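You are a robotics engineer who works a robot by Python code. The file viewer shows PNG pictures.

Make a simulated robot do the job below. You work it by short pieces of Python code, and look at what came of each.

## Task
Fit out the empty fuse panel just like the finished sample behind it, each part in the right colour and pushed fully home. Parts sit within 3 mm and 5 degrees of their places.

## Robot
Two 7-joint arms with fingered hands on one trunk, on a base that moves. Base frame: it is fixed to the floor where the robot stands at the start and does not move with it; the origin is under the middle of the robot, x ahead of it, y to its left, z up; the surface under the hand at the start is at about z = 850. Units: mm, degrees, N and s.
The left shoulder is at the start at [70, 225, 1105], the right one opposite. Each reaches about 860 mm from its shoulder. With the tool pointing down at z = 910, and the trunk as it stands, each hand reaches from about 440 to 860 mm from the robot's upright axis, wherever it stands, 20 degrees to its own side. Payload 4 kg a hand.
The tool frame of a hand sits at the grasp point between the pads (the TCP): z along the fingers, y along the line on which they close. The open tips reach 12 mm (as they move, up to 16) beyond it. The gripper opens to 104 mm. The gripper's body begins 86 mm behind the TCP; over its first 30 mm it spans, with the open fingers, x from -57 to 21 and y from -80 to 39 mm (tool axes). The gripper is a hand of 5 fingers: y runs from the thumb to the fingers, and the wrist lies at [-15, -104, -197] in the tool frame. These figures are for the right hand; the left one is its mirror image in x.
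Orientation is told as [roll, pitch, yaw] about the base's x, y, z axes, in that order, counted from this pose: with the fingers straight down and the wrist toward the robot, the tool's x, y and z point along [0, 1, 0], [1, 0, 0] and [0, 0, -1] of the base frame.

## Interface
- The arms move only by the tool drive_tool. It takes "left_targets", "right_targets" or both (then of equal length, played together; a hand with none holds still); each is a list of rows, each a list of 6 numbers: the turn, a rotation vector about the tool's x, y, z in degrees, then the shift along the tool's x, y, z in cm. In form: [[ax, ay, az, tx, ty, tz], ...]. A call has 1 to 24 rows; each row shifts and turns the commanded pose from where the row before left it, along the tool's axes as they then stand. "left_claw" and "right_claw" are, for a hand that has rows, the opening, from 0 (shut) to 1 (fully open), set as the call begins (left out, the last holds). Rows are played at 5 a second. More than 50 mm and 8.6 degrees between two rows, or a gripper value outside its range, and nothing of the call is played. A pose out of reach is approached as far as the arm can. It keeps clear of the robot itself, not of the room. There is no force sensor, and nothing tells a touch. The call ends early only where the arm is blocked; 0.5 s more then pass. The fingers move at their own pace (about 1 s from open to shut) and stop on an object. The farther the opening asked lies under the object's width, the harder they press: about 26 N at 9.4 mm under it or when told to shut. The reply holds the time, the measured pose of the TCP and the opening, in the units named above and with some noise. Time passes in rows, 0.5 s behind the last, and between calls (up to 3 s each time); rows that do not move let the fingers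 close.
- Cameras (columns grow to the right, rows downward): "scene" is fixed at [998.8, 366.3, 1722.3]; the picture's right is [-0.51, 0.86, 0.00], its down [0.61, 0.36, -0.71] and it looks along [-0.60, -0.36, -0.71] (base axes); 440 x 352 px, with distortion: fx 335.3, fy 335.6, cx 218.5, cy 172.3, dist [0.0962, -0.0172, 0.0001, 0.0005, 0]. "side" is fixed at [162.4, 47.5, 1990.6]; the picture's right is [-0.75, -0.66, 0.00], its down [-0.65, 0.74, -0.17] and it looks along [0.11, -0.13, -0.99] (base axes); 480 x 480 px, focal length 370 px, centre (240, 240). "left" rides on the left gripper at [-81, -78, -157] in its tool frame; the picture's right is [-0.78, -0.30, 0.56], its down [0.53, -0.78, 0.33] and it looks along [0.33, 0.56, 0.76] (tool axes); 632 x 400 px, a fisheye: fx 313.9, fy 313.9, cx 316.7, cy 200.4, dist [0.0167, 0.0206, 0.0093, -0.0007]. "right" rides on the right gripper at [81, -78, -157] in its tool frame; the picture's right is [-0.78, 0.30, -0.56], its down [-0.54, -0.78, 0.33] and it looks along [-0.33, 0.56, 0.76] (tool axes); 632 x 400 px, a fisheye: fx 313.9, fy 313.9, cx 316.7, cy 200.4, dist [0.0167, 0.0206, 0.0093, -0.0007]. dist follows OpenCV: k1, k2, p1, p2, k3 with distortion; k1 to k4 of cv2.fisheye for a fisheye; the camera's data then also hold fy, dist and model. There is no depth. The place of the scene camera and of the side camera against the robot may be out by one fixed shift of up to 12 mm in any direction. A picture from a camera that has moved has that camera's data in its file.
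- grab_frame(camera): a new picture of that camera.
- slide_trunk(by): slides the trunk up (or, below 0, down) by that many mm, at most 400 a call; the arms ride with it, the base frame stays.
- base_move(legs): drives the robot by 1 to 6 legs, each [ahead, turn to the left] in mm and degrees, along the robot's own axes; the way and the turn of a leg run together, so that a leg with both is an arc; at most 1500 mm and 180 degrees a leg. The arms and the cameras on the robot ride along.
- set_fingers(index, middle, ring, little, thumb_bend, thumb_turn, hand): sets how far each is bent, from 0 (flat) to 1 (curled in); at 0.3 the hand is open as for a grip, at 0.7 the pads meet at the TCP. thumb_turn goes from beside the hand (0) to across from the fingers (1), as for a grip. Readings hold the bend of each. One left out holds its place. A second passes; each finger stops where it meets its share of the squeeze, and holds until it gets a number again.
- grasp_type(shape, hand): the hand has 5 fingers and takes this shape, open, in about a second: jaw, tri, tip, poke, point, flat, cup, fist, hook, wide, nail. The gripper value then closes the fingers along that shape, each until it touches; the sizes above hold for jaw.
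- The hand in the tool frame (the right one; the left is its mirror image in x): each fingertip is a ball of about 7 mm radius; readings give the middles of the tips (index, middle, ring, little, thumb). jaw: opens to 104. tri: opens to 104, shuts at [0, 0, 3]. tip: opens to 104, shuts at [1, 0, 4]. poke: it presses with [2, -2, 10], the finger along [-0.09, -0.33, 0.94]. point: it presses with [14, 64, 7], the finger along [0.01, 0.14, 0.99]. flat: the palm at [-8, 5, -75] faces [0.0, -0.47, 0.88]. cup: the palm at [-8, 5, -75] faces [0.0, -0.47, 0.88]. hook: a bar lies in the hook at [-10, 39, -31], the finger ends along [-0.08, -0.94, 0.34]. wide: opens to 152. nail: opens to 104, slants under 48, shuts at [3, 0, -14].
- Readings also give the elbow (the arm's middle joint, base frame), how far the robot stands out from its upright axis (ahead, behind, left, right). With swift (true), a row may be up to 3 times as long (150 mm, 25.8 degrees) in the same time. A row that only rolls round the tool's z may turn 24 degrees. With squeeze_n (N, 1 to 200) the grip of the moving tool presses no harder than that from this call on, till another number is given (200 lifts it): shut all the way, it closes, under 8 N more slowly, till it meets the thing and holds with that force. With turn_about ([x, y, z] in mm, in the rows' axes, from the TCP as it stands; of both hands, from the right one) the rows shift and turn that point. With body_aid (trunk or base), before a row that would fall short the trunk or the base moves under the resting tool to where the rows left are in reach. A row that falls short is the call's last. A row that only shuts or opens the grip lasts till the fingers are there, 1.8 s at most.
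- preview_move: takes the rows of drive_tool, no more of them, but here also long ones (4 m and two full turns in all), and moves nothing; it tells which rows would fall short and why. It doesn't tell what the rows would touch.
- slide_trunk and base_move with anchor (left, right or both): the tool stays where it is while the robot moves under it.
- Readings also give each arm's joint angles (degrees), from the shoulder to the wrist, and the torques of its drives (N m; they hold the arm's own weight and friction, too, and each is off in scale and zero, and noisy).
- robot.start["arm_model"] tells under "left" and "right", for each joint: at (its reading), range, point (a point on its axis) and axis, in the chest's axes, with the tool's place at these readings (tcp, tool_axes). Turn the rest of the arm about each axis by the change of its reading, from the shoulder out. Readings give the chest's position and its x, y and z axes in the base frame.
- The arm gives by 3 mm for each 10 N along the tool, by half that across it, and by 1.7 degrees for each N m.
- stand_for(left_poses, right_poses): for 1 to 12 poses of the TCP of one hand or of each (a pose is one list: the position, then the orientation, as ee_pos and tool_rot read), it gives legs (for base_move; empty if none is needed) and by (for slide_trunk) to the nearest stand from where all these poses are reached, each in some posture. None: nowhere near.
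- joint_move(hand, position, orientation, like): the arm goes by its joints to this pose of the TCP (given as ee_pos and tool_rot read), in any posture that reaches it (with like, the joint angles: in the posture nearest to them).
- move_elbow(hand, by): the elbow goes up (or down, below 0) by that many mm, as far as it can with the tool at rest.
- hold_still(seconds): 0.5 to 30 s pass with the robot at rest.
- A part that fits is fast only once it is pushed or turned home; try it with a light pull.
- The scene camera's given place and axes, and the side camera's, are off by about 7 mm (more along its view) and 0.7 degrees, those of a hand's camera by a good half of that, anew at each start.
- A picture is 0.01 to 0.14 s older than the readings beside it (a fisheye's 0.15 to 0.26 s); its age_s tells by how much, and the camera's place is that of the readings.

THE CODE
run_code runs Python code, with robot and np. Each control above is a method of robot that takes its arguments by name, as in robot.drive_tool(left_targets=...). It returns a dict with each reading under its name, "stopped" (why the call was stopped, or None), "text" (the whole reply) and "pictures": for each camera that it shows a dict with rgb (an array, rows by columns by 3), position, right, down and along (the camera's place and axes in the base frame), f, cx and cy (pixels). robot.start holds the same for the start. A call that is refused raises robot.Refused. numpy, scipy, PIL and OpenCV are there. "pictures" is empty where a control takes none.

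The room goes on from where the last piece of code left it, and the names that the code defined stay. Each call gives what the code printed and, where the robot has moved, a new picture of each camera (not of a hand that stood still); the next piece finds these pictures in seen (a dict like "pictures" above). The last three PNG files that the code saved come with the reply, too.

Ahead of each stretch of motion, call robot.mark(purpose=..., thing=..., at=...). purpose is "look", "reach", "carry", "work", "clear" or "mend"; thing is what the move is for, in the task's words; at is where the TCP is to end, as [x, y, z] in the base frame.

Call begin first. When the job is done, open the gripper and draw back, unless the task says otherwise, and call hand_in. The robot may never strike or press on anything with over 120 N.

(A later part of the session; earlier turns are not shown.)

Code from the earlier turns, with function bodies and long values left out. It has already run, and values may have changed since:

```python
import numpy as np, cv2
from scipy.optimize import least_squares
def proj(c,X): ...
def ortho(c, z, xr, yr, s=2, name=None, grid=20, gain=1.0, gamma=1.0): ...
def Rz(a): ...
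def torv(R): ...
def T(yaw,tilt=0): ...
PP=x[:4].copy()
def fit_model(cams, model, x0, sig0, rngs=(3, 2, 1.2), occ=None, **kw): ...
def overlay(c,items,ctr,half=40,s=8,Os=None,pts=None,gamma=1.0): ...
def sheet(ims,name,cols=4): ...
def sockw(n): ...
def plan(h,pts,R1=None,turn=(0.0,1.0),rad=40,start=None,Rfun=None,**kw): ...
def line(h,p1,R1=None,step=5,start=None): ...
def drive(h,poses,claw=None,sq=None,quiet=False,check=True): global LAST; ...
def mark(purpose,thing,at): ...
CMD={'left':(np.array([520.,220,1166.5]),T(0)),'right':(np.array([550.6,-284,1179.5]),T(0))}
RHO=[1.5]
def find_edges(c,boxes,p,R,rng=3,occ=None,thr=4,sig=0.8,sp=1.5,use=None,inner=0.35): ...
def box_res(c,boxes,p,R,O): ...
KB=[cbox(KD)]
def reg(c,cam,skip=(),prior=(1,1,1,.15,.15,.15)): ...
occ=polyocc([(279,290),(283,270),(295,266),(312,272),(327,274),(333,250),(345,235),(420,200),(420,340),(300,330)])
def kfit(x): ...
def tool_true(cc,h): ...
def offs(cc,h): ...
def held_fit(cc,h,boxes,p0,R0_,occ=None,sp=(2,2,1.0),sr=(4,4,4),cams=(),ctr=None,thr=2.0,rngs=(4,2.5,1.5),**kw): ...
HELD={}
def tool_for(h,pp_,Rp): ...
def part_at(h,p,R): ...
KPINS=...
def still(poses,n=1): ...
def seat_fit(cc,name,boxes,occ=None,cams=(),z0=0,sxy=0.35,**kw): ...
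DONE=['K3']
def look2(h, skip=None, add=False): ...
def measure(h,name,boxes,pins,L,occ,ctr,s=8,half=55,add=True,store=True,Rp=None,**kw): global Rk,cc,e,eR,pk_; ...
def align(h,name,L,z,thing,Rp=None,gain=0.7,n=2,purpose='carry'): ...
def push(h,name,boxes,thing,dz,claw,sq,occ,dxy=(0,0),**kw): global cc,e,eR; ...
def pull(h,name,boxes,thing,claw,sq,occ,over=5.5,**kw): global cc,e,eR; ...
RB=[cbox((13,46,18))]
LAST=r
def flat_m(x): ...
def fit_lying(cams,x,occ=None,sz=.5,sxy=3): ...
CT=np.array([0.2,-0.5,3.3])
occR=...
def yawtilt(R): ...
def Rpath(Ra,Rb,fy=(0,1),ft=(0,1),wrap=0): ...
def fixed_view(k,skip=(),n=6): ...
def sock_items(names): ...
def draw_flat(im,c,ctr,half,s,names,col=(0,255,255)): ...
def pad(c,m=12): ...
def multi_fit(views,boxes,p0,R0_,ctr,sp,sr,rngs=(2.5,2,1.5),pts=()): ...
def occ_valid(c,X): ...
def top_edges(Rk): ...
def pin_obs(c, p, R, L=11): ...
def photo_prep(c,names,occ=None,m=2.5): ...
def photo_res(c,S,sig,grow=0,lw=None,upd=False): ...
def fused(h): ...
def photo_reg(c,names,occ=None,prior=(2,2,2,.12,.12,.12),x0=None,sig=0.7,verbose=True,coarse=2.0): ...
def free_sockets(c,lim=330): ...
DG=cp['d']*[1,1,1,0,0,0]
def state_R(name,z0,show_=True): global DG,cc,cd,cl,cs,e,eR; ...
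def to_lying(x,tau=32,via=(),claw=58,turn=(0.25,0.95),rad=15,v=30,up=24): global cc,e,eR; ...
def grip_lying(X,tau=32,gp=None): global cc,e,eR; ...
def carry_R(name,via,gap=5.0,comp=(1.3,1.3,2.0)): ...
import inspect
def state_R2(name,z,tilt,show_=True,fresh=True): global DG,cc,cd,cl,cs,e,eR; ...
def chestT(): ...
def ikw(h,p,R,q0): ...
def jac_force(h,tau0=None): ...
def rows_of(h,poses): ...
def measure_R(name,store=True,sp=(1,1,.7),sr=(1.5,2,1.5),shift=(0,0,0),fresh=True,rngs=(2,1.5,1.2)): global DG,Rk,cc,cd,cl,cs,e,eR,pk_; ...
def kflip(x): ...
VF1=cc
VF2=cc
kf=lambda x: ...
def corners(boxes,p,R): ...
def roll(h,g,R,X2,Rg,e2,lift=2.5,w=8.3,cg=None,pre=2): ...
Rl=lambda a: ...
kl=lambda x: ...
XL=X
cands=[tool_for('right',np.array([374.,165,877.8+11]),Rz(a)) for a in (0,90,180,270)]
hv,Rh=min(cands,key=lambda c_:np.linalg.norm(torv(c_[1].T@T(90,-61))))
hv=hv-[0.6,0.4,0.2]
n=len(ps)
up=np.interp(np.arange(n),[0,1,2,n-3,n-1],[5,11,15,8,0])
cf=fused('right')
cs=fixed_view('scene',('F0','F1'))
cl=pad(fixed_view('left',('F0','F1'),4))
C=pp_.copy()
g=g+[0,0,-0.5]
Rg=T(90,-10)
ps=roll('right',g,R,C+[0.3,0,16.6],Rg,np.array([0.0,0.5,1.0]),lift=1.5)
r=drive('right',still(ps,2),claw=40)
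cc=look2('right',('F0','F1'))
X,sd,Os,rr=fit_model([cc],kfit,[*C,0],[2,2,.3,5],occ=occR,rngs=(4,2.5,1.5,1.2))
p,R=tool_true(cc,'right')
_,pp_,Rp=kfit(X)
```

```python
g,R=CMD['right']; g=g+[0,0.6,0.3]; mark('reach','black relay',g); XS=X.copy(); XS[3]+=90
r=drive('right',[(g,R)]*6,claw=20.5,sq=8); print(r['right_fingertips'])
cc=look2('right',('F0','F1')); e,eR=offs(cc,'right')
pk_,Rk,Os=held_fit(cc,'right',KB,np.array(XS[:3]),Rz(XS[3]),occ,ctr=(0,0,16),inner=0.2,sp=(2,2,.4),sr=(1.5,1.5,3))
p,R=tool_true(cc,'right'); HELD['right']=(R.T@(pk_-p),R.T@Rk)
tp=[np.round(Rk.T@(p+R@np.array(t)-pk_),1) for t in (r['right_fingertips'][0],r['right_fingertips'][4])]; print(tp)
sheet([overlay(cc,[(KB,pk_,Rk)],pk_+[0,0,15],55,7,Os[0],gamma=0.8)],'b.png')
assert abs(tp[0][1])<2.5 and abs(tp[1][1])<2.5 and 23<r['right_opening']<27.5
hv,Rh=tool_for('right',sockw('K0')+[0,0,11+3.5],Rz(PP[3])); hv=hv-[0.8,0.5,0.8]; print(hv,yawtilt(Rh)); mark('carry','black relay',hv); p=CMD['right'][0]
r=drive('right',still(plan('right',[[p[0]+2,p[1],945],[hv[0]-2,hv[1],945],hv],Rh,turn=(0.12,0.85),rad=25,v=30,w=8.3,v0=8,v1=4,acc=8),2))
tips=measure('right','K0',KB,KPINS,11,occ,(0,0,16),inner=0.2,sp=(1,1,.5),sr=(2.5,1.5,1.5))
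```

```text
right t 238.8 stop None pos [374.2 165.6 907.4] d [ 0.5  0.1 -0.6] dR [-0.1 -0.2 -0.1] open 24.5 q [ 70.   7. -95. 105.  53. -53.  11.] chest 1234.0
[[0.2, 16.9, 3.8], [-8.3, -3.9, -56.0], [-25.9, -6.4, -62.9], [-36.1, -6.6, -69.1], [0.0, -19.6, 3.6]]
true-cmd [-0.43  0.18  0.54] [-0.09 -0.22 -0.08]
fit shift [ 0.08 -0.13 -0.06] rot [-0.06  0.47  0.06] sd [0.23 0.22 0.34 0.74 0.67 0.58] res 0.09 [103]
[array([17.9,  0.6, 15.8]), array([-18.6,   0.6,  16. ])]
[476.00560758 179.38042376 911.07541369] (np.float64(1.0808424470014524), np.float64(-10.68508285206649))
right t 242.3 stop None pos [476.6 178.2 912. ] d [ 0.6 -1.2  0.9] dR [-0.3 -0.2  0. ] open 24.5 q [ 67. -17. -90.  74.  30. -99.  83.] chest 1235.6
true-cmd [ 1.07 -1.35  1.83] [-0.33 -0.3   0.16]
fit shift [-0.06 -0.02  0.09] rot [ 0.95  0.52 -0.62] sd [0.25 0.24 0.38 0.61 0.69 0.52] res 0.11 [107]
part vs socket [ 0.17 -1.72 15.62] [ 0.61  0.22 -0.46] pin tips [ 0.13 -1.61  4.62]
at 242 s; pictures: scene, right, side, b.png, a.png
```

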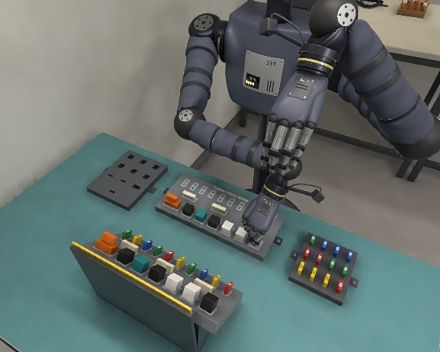

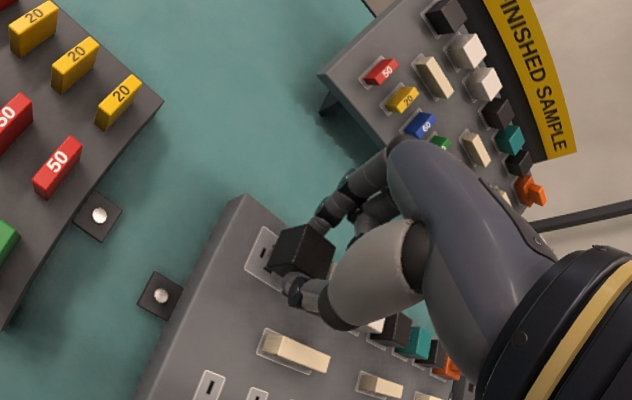

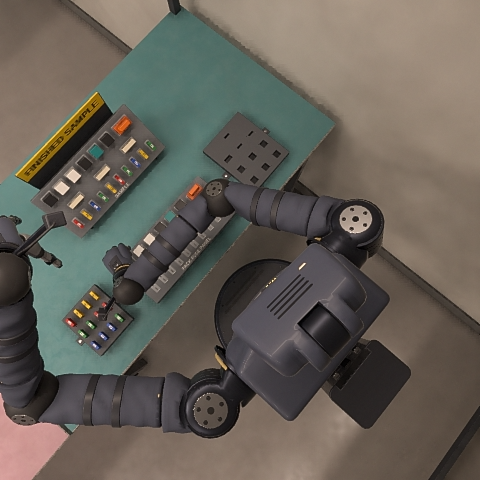

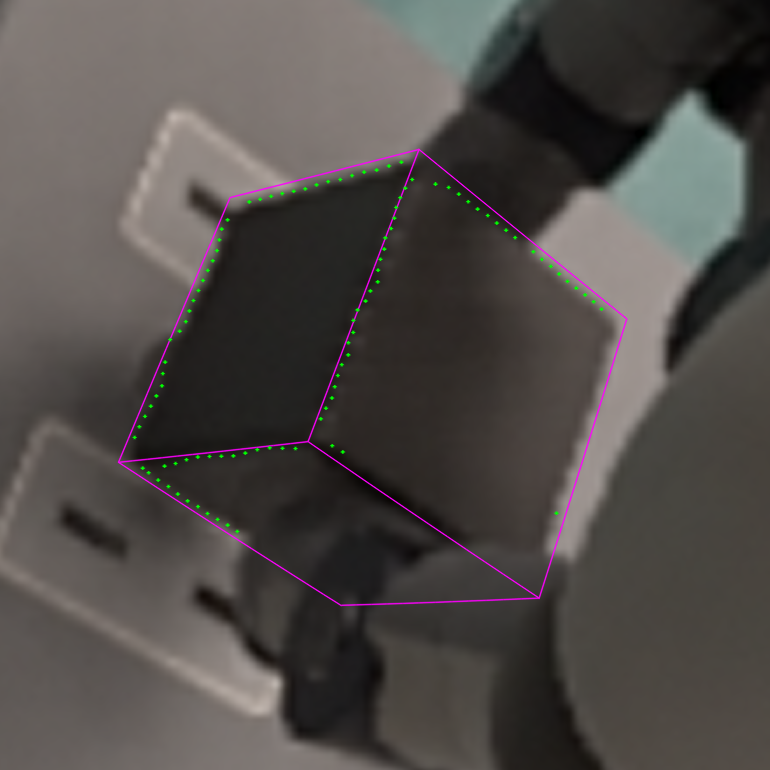

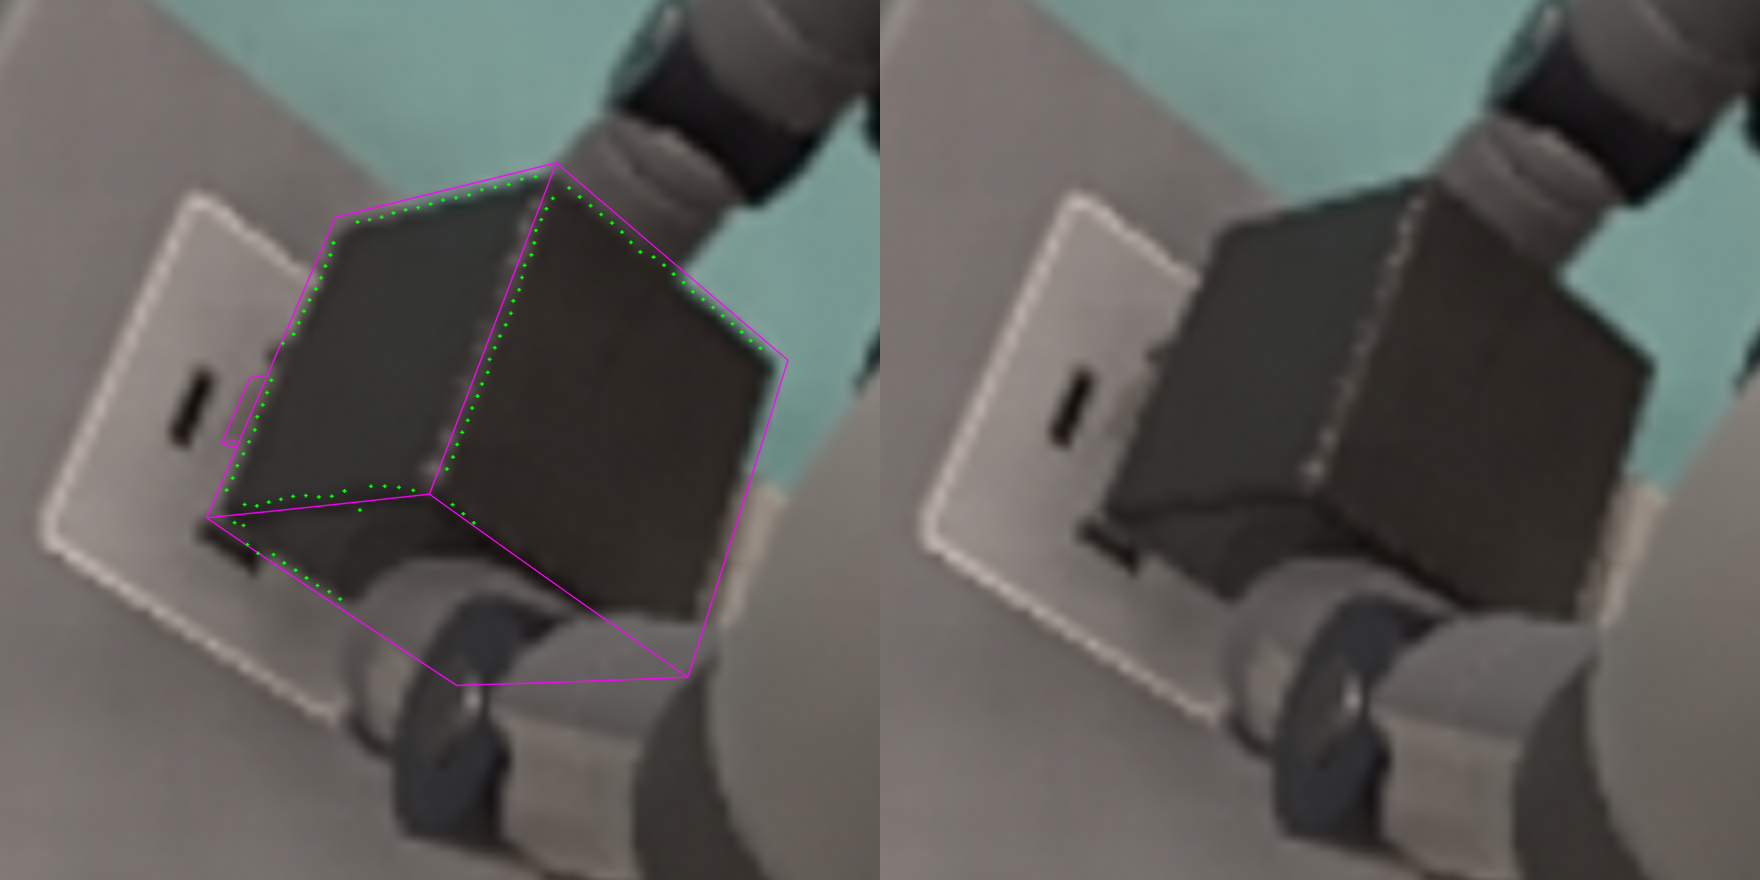

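```python
VF3=cc
g1,R1=align('right','K0',11,1.8,'black relay'); drive('right',still([(g1,R1)],2),quiet=True)
tips=measure('right','K0',KB,KPINS,11,occ,(0,0,16),inner=0.2,sp=(1,1,.4),sr=(1,1,1),add=False)
if np.hypot(*tips[:2])<0.9:
    g1,R1=align('right','K0',11,0.5,'black relay',purpose='work'); mark('work','black relay',g1+[0,0,-7.5])
    r=drive('right',still([(g1,R1)]+line('right',g1+[0,0,-7.5],R1,step=2.6,start=(g1,R1)),1)); print(r['right_joint torques'])
    tips=measure('right','K0',KB,KPINS,11,occ,(0,0,16),inner=0.2,sp=(1,1,1.5),sr=(3,2,2),add=False,store=False)
```

```text
true-cmd [ 0.84 -1.39  1.82] [ 0.07 -0.11 -0.2 ]
fit shift [-0.1   0.08  0.14] rot [0.08 0.4  0.17] sd [0.22 0.21 0.33 0.52 0.6  0.46] res 0.12 [109]
part vs socket [-0.49  0.17 12.93] [ 0.66  0.65 -0.33] pin tips [-0.62  0.3   1.93]
right t 244.5 stop None pos [476.9 181.1 902.7] d [ 0.7 -0.1  3.4] dR [-0.2 -0.2  0.1] open 25.5 q [ 66. -18. -91.  72.  29. -98.  82.] chest 1234.9
[11.9, -3.18, 4.26, 1.1, -0.5, -0.05, -0.07]
true-cmd [ 1.7  -0.3   3.63] [-0.3  -0.26  0.16]
fit shift [ 0.21 -0.49  0.92] rot [-0.17  0.87  0.93] sd [0.35 0.33 0.51 0.63 0.76 0.54] res 0.12 [105]
part vs socket [0.92 0.38 6.74] [-0.34  0.91  1.19] pin tips [ 0.74  0.32 -4.26]
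at 244 s; pictures: scene, right, side, a.png
```

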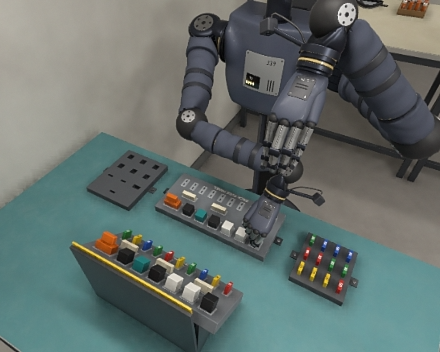

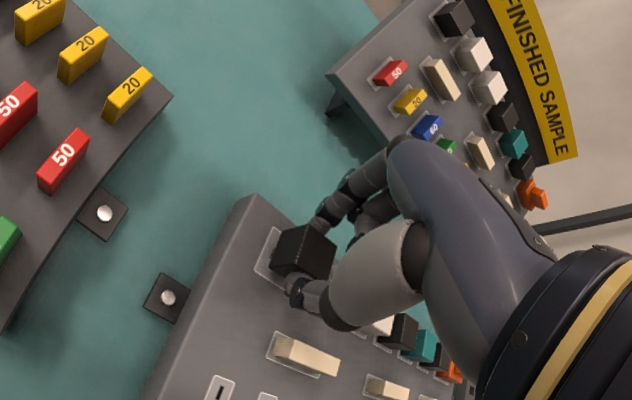

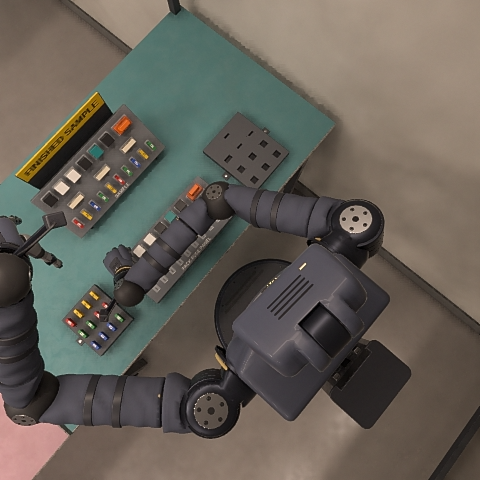

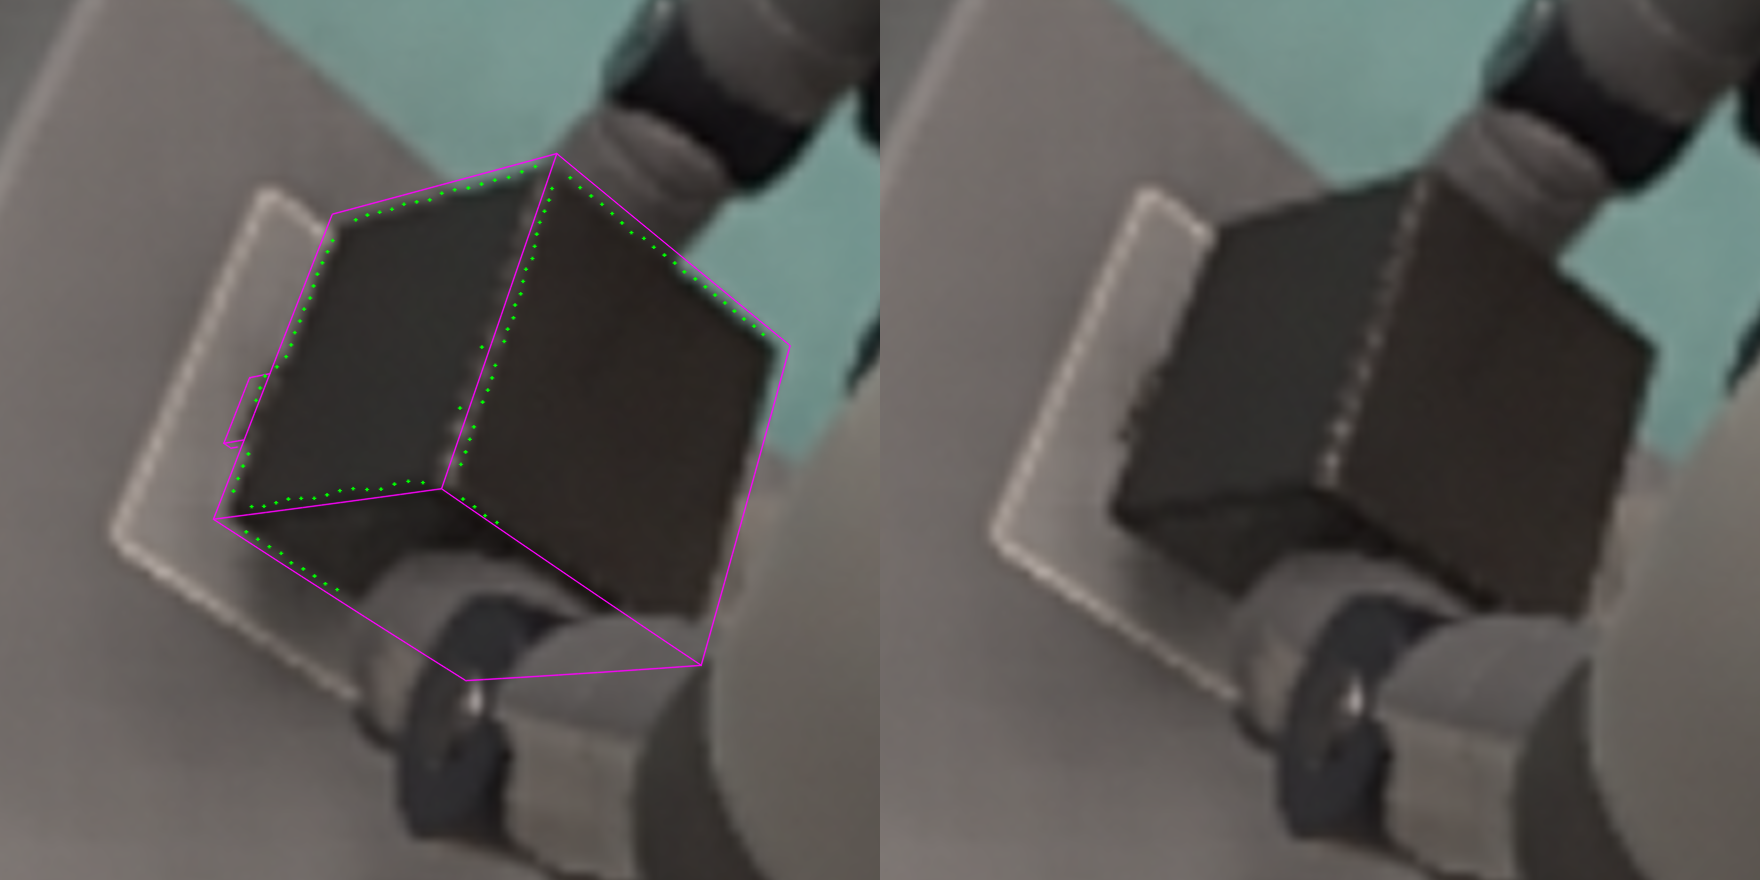

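```python
X=push('right','K0',KB,'black relay',18,15,22,occ,dxy=(-0.5,0))
p,R=tool_true(cc,'right'); print([np.round(p+R@np.array(LAST['right_fingertips'][i])-sockw('K0'),1) for i in (0,4)])
```

```text
right t 246.1 stop None pos [476.5 179.9 893.7] d [ 0.8 -1.3 12.4] dR [ 0.  -0.6 -0.3] open 24.7 q [ 65. -18. -92.  71.  27. -97.  83.] chest 1234.9
[3.94, -2.52, 1.07, -0.02, 1.23, 1.48, -0.07]
true-cmd [ 0.26 -1.19 12.67] [-0.05 -0.72 -0.28]
seat K0 [ 0.13  0.54 -0.81  1.59] sd [0.22 0.2  0.33 0.44] res 0.11 [113]
[array([18.3,  5.5, 11.6]), array([-18.8,  -1.1,  14. ])]
at 246 s; pictures: scene, right, side, a.png
```

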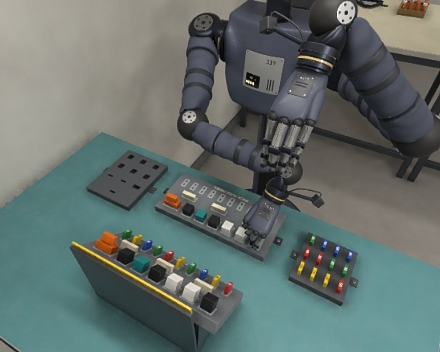

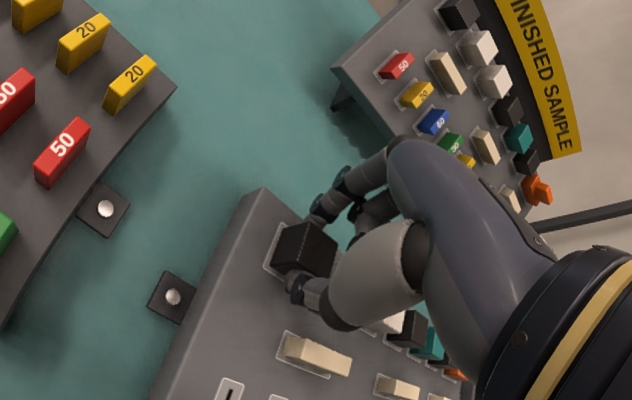

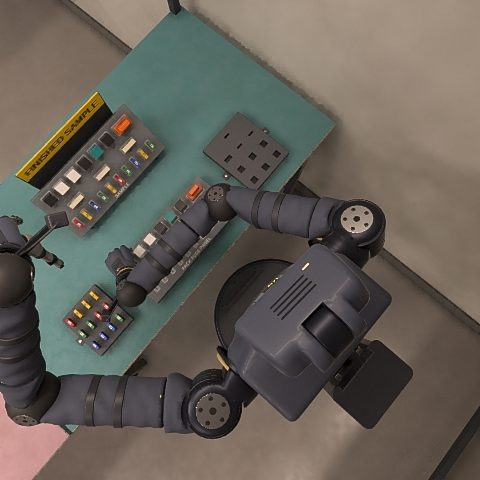

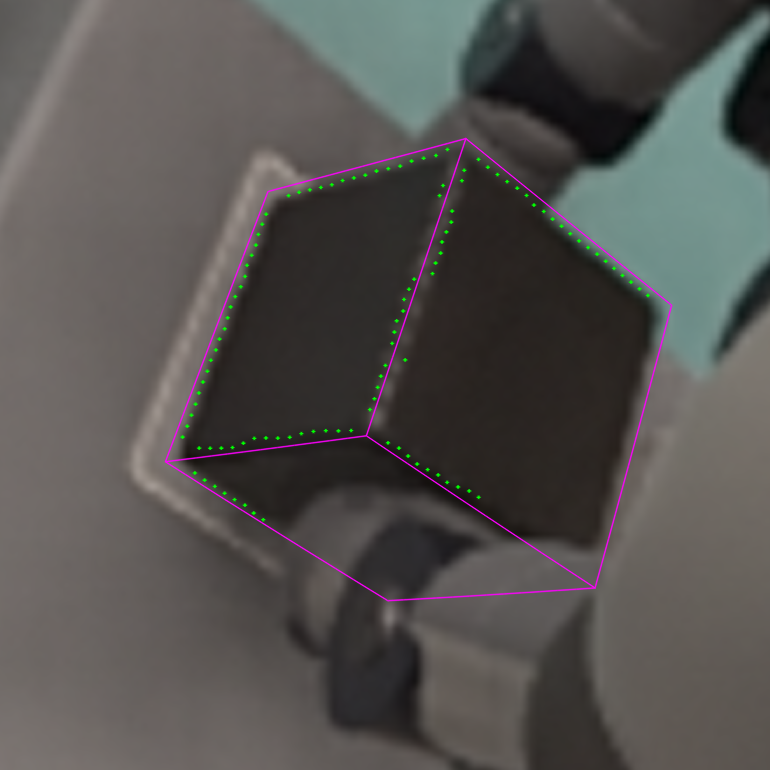

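```python
X=pull('right','K0',KB,'black relay',20.5,10,occ,over=4.0)
```

```text
right t 247.6 stop None pos [476.3 181.  898.7] d [ 0.6 -0.2  0.7] dR [-0.3 -0.1  0.2] open 21.9 q [ 66. -18. -91.  72.  28. -97.  82.] chest 1234.3
[16.1, -5.83, 6.2, 2.72, -1.31, -0.31, -0.06]
true-cmd [ 0.78 -0.25  0.28] [-0.37 -0.03  0.17]
seat K0 [-0.11  0.26  0.58  1.06] sd [0.21 0.2  0.33 0.44] res 0.11 [107]
at 248 s; pictures: scene, right, left, side, b.png
```

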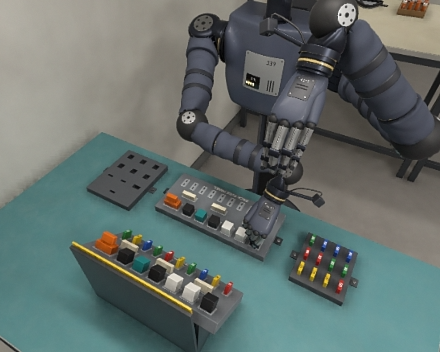

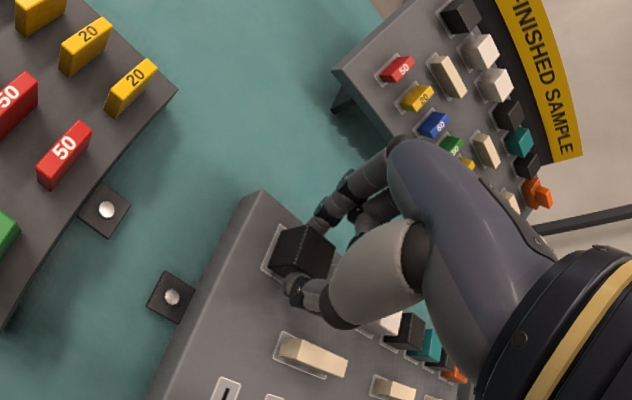

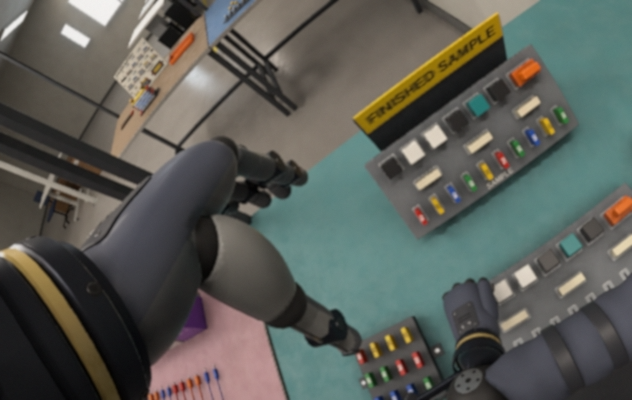

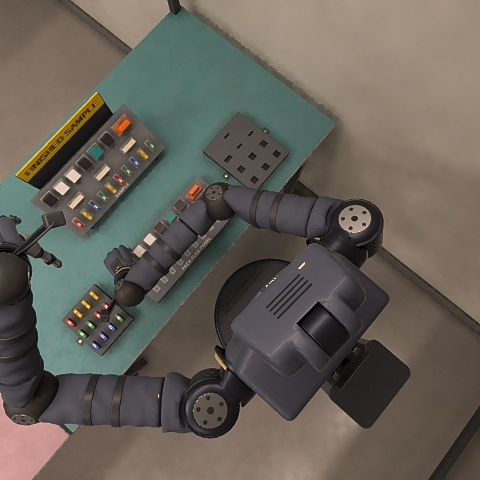

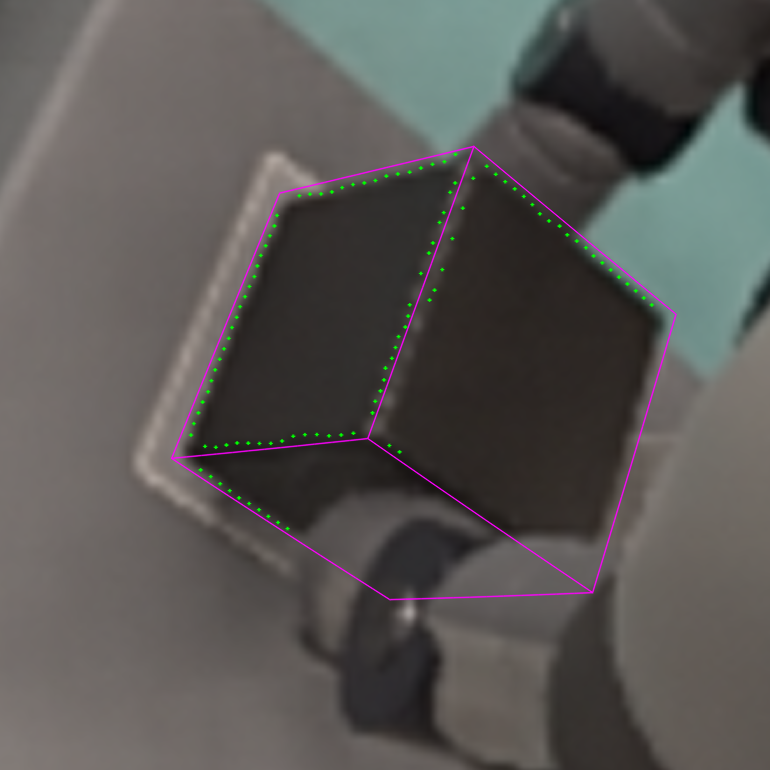

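```python
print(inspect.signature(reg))
for i in range(3):
    cc=look2('right',('K0',)); X,m,Os=seat_fit(cc,'K0',KB,occ)
    RHO[0]=0.9; Xr,mr,Or=seat_fit(cc,'R0',RB,occ); RHO[0]=1.8
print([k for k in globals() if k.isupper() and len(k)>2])
P=np.array([[18*a,18*b,0] for a,b in ((1,1),(1,-1),(-1,-1),(-1,1))],float)
im=draw_flat(overlay(cc,[m],m[1]+[0,0,3],45,10,Os[0],gamma=0.7),cc,m[1]+[0,0,3],45,10,['K0'])
im2=draw_flat(overlay(cc,[mr],mr[1]+[0,0,3],45,10,Or[0],gamma=0.7),cc,mr[1]+[0,0,3],45,10,['R0'])
sheet([im,im2],'a.png')
```

```text
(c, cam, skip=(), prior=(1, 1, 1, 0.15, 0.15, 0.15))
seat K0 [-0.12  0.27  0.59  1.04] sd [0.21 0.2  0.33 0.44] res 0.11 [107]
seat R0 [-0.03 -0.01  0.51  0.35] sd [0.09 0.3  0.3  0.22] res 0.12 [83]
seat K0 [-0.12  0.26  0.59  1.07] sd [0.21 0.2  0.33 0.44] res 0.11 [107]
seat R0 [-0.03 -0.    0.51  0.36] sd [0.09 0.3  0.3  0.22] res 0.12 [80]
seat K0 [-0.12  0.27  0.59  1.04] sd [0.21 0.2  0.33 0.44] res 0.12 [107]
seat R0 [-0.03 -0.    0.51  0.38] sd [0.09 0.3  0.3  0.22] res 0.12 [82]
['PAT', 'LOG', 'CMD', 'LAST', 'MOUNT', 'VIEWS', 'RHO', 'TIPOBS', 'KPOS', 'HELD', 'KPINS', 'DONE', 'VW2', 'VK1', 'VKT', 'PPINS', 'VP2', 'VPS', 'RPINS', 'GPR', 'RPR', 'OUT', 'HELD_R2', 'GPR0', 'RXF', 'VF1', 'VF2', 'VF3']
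at 248 s; pictures: a.png
```

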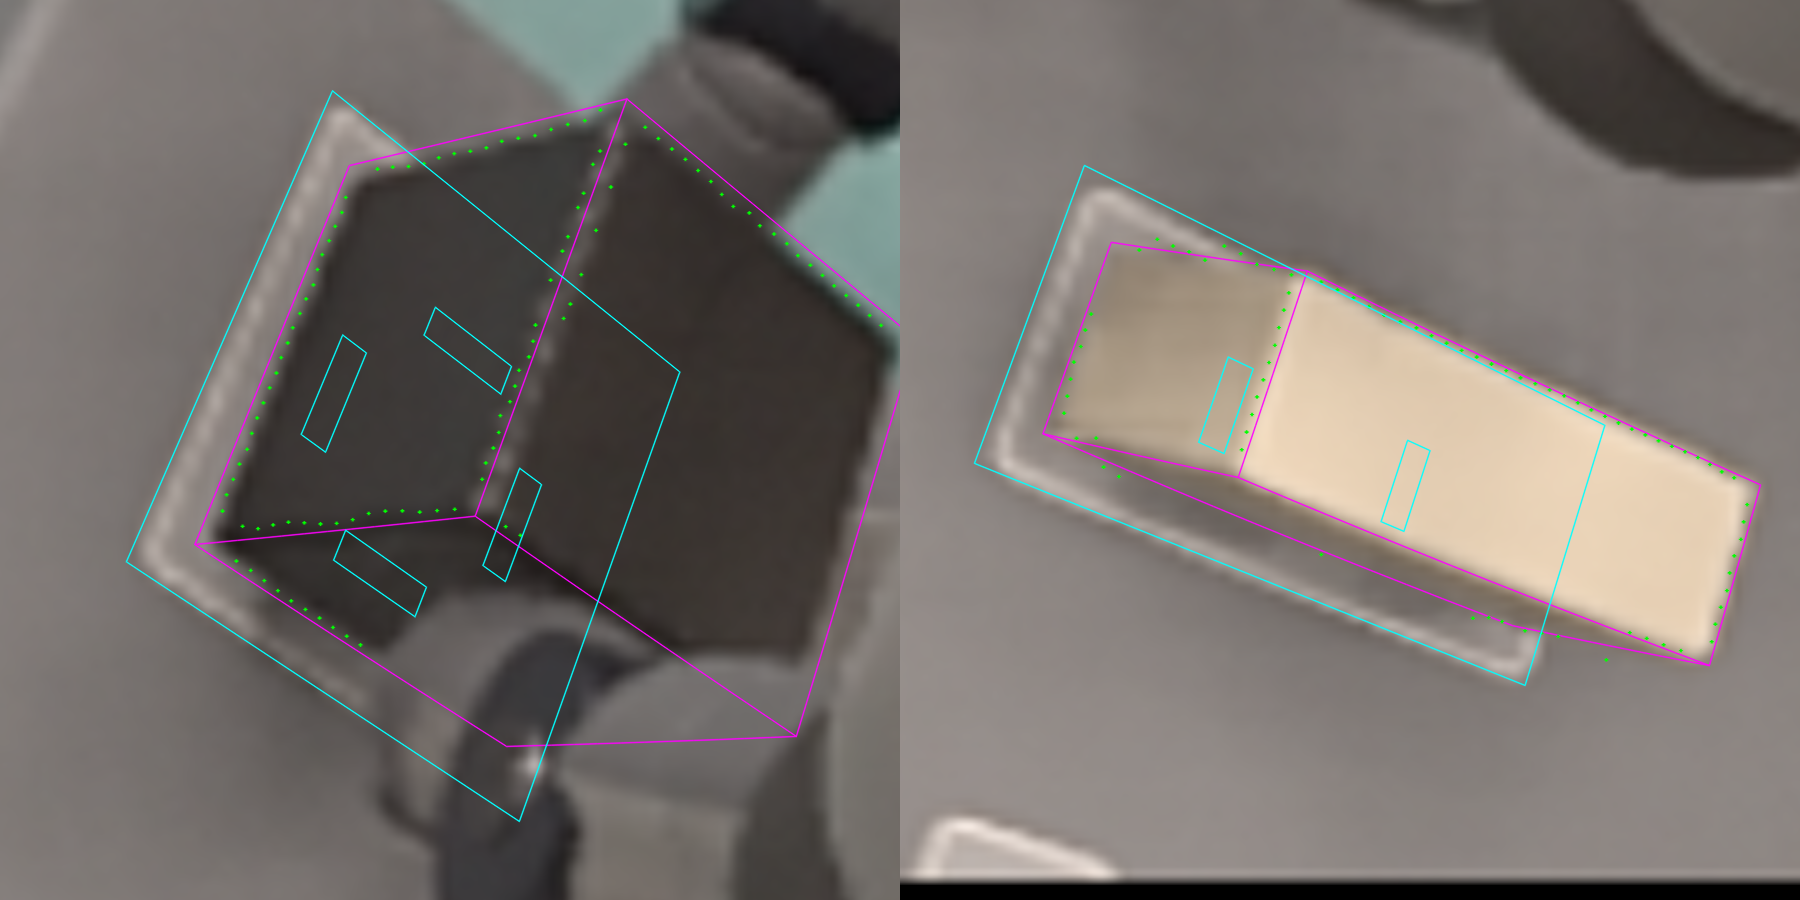

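```python
DONE.append('K0'); VF4=cc
sheet([overlay(VF2,[],[387,316,888],40,11,gamma=.7),overlay(VF4,[],[437,316,888],40,11,gamma=.7),overlay(VF4,[],[487,316,888],40,11,gamma=.7),overlay(VF4,[],[690,160,915],40,11,gamma=.7)],'a.png',2)
ortho(VF1,897,(340,530),(280,450),s=5,gamma=0.7,name='b.png')
```

```text
at 248 s; pictures: a.png, b.png
```

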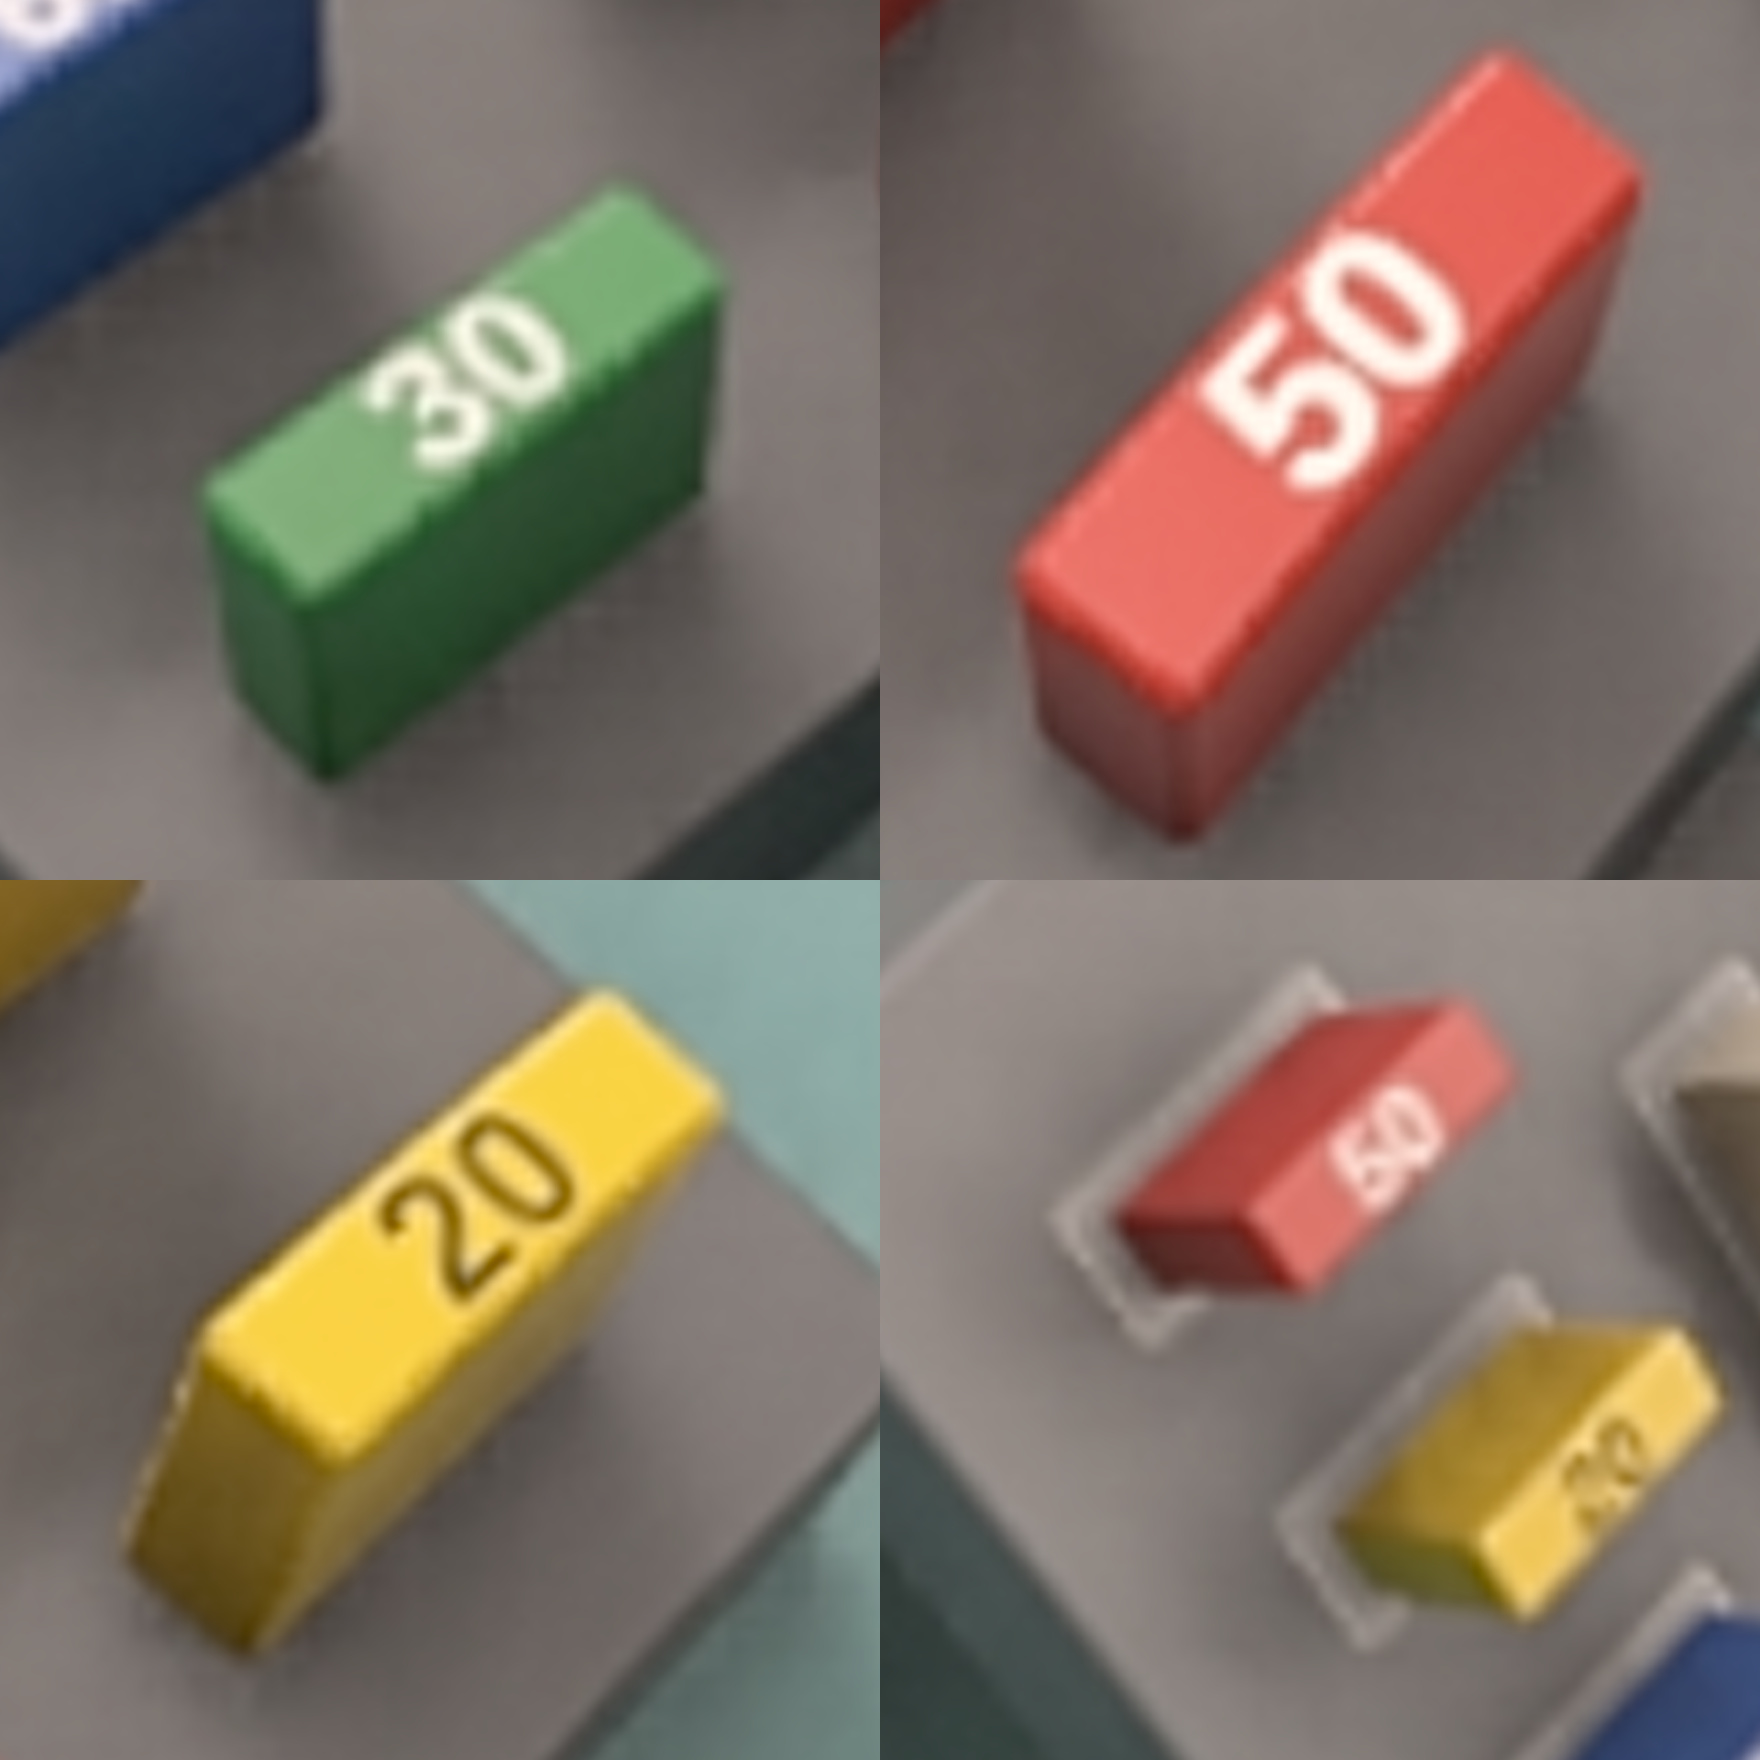

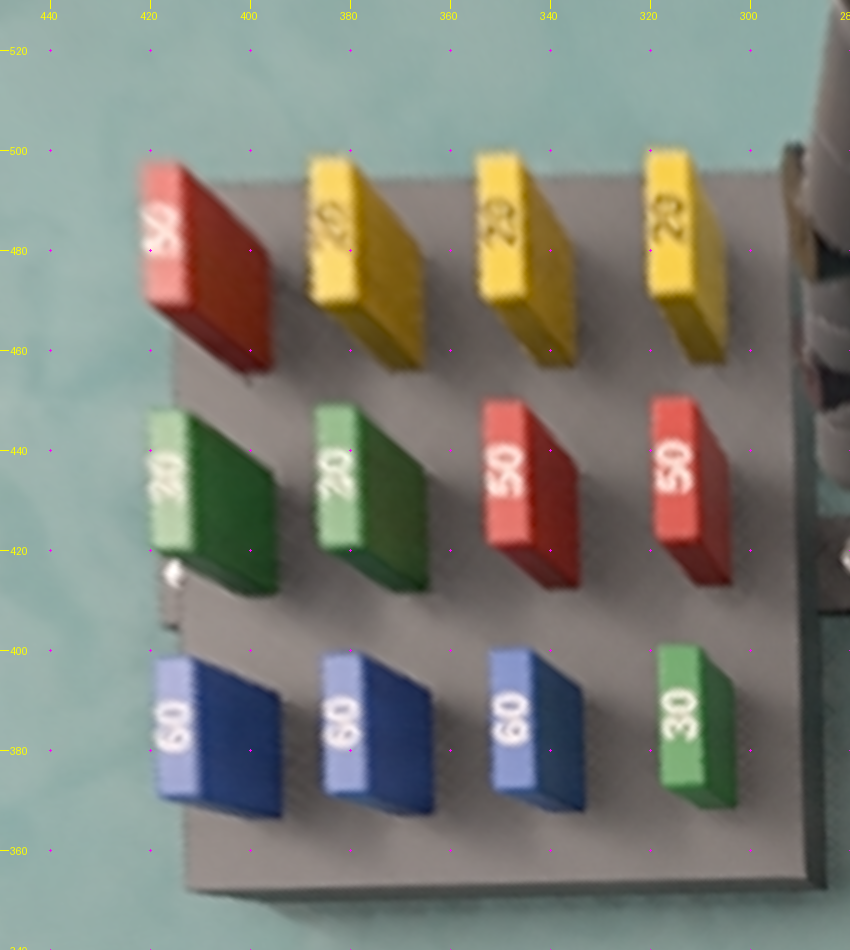

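```python
RHO[0]=0.7
FV=[VF1,VF2,VF3,VF4]
def fgrid(x,i,j): return np.array([x[0],x[1],x[2]])+Rz(x[3])@[i*x[4],j*x[5],0]
def fbox(x): return [([-x[6]/2,-x[7]/2,0],[x[6]/2,x[7]/2,x[8]])]
def shifted(c,d):
    n=dict(c); n['position']=np.asarray(c['position'])+d; return n
def inimg(c,X,m=6):
    uv=proj(c,X); H,W=c['rgb'].shape[:2]; return (uv[:,0]<m)|(uv[:,1]<m)|(uv[:,0]>W-m)|(uv[:,1]>H-m)
x=np.r_[386.5,314.5,877,1.2,50,34,29,9,21,np.zeros(12)]; x0=x.copy()
sg=np.r_[5,5,3,2,1,1,2,1,2,[0.7]*12]
for rng in (4,2.5,1.5,1.2):
    obs=[]
    for k,c in enumerate(FV):
        c=shifted(c,x[9+3*k:12+3*k])
        for i in range(3):
            for j in range(4):
                if inimg(c,corners(fbox(x),fgrid(x,i,j),Rz(x[3]))).any(): continue
                O=find_edges(c,fbox(x),fgrid(x,i,j),Rz(x[3]),rng=rng,thr=4,inner=0.3,sp=2)
                if len(O): obs.append((k,i,j,O))
    def ff(y):
        r=np.concatenate([box_res(shifted(FV[k],y[9+3*k:12+3*k]),fbox(y),fgrid(y,i,j),Rz(y[3]),O)/0.3 for k,i,j,O in obs])
        return np.r_[np.sign(r)*np.sqrt(2*np.log1p(r*r/2))*0.4,(y-x0)/sg]
    s=least_squares(ff,x); x=s.x
print(np.round(x[:9],2),np.round(x[9:].reshape(4,3),2),np.round(np.sqrt(np.diag(np.linalg.inv(s.jac.T@s.jac)))[:9],2),len(obs))
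print([(k,i,j,round(float(np.median(abs(box_res(shifted(FV[k],x[9+3*k:12+3*k]),fbox(x),fgrid(x,i,j),Rz(x[3]),O)))),2)) for k,i,j,O in obs])
FG=x[:9].copy()
its=[(fbox(x),fgrid(x,i,j),Rz(x[3])) for i in range(3) for j in range(4)]
sheet([overlay(shifted(VF2,x[12:15]),its,[420,350,890],90,5,gamma=.7),overlay(shifted(VF4,x[18:21]),its,[460,330,890],90,5,gamma=.7)],'a.png')
```

```text
[387.2  314.24 875.74   1.44  49.69  33.73  28.26   8.48  21.64] [[ 0.05  0.17  0.55]
 [ 0.17  0.13  0.52]
 [-0.19  0.01 -0.28]
 [-0.05 -0.3  -0.72]] [0.4  0.5  1.25 0.03 0.34 0.23 0.2  0.08 0.17] 30
[(0, 0, 0, 0.14), (0, 0, 1, 0.11), (0, 0, 2, 0.13), (0, 0, 3, 0.19), (0, 1, 0, 0.09), (0, 1, 1, 0.08), (0, 1, 2, 0.1), (0, 1, 3, 0.12), (0, 2, 0, 0.18), (0, 2, 1, 0.11), (0, 2, 2, 0.12), (0, 2, 3, 0.08), (1, 0, 0, 0.13), (1, 0, 1, 0.15), (1, 0, 2, 0.12), (1, 0, 3, 0.18), (1, 1, 0, 0.1), (1, 1, 1, 0.09), (1, 1, 2, 0.12), (1, 1, 3, 0.14), (1, 2, 0, 0.12), (1, 2, 1, 0.13), (1, 2, 2, 0.17), (1, 2, 3, 0.1), (2, 1, 0, 0.16), (2, 2, 0, 0.15), (2, 2, 1, 0.12), (3, 1, 0, 0.22), (3, 2, 0, 0.18), (3, 2, 1, 0.14)]
at 248 s; pictures: a.png
```

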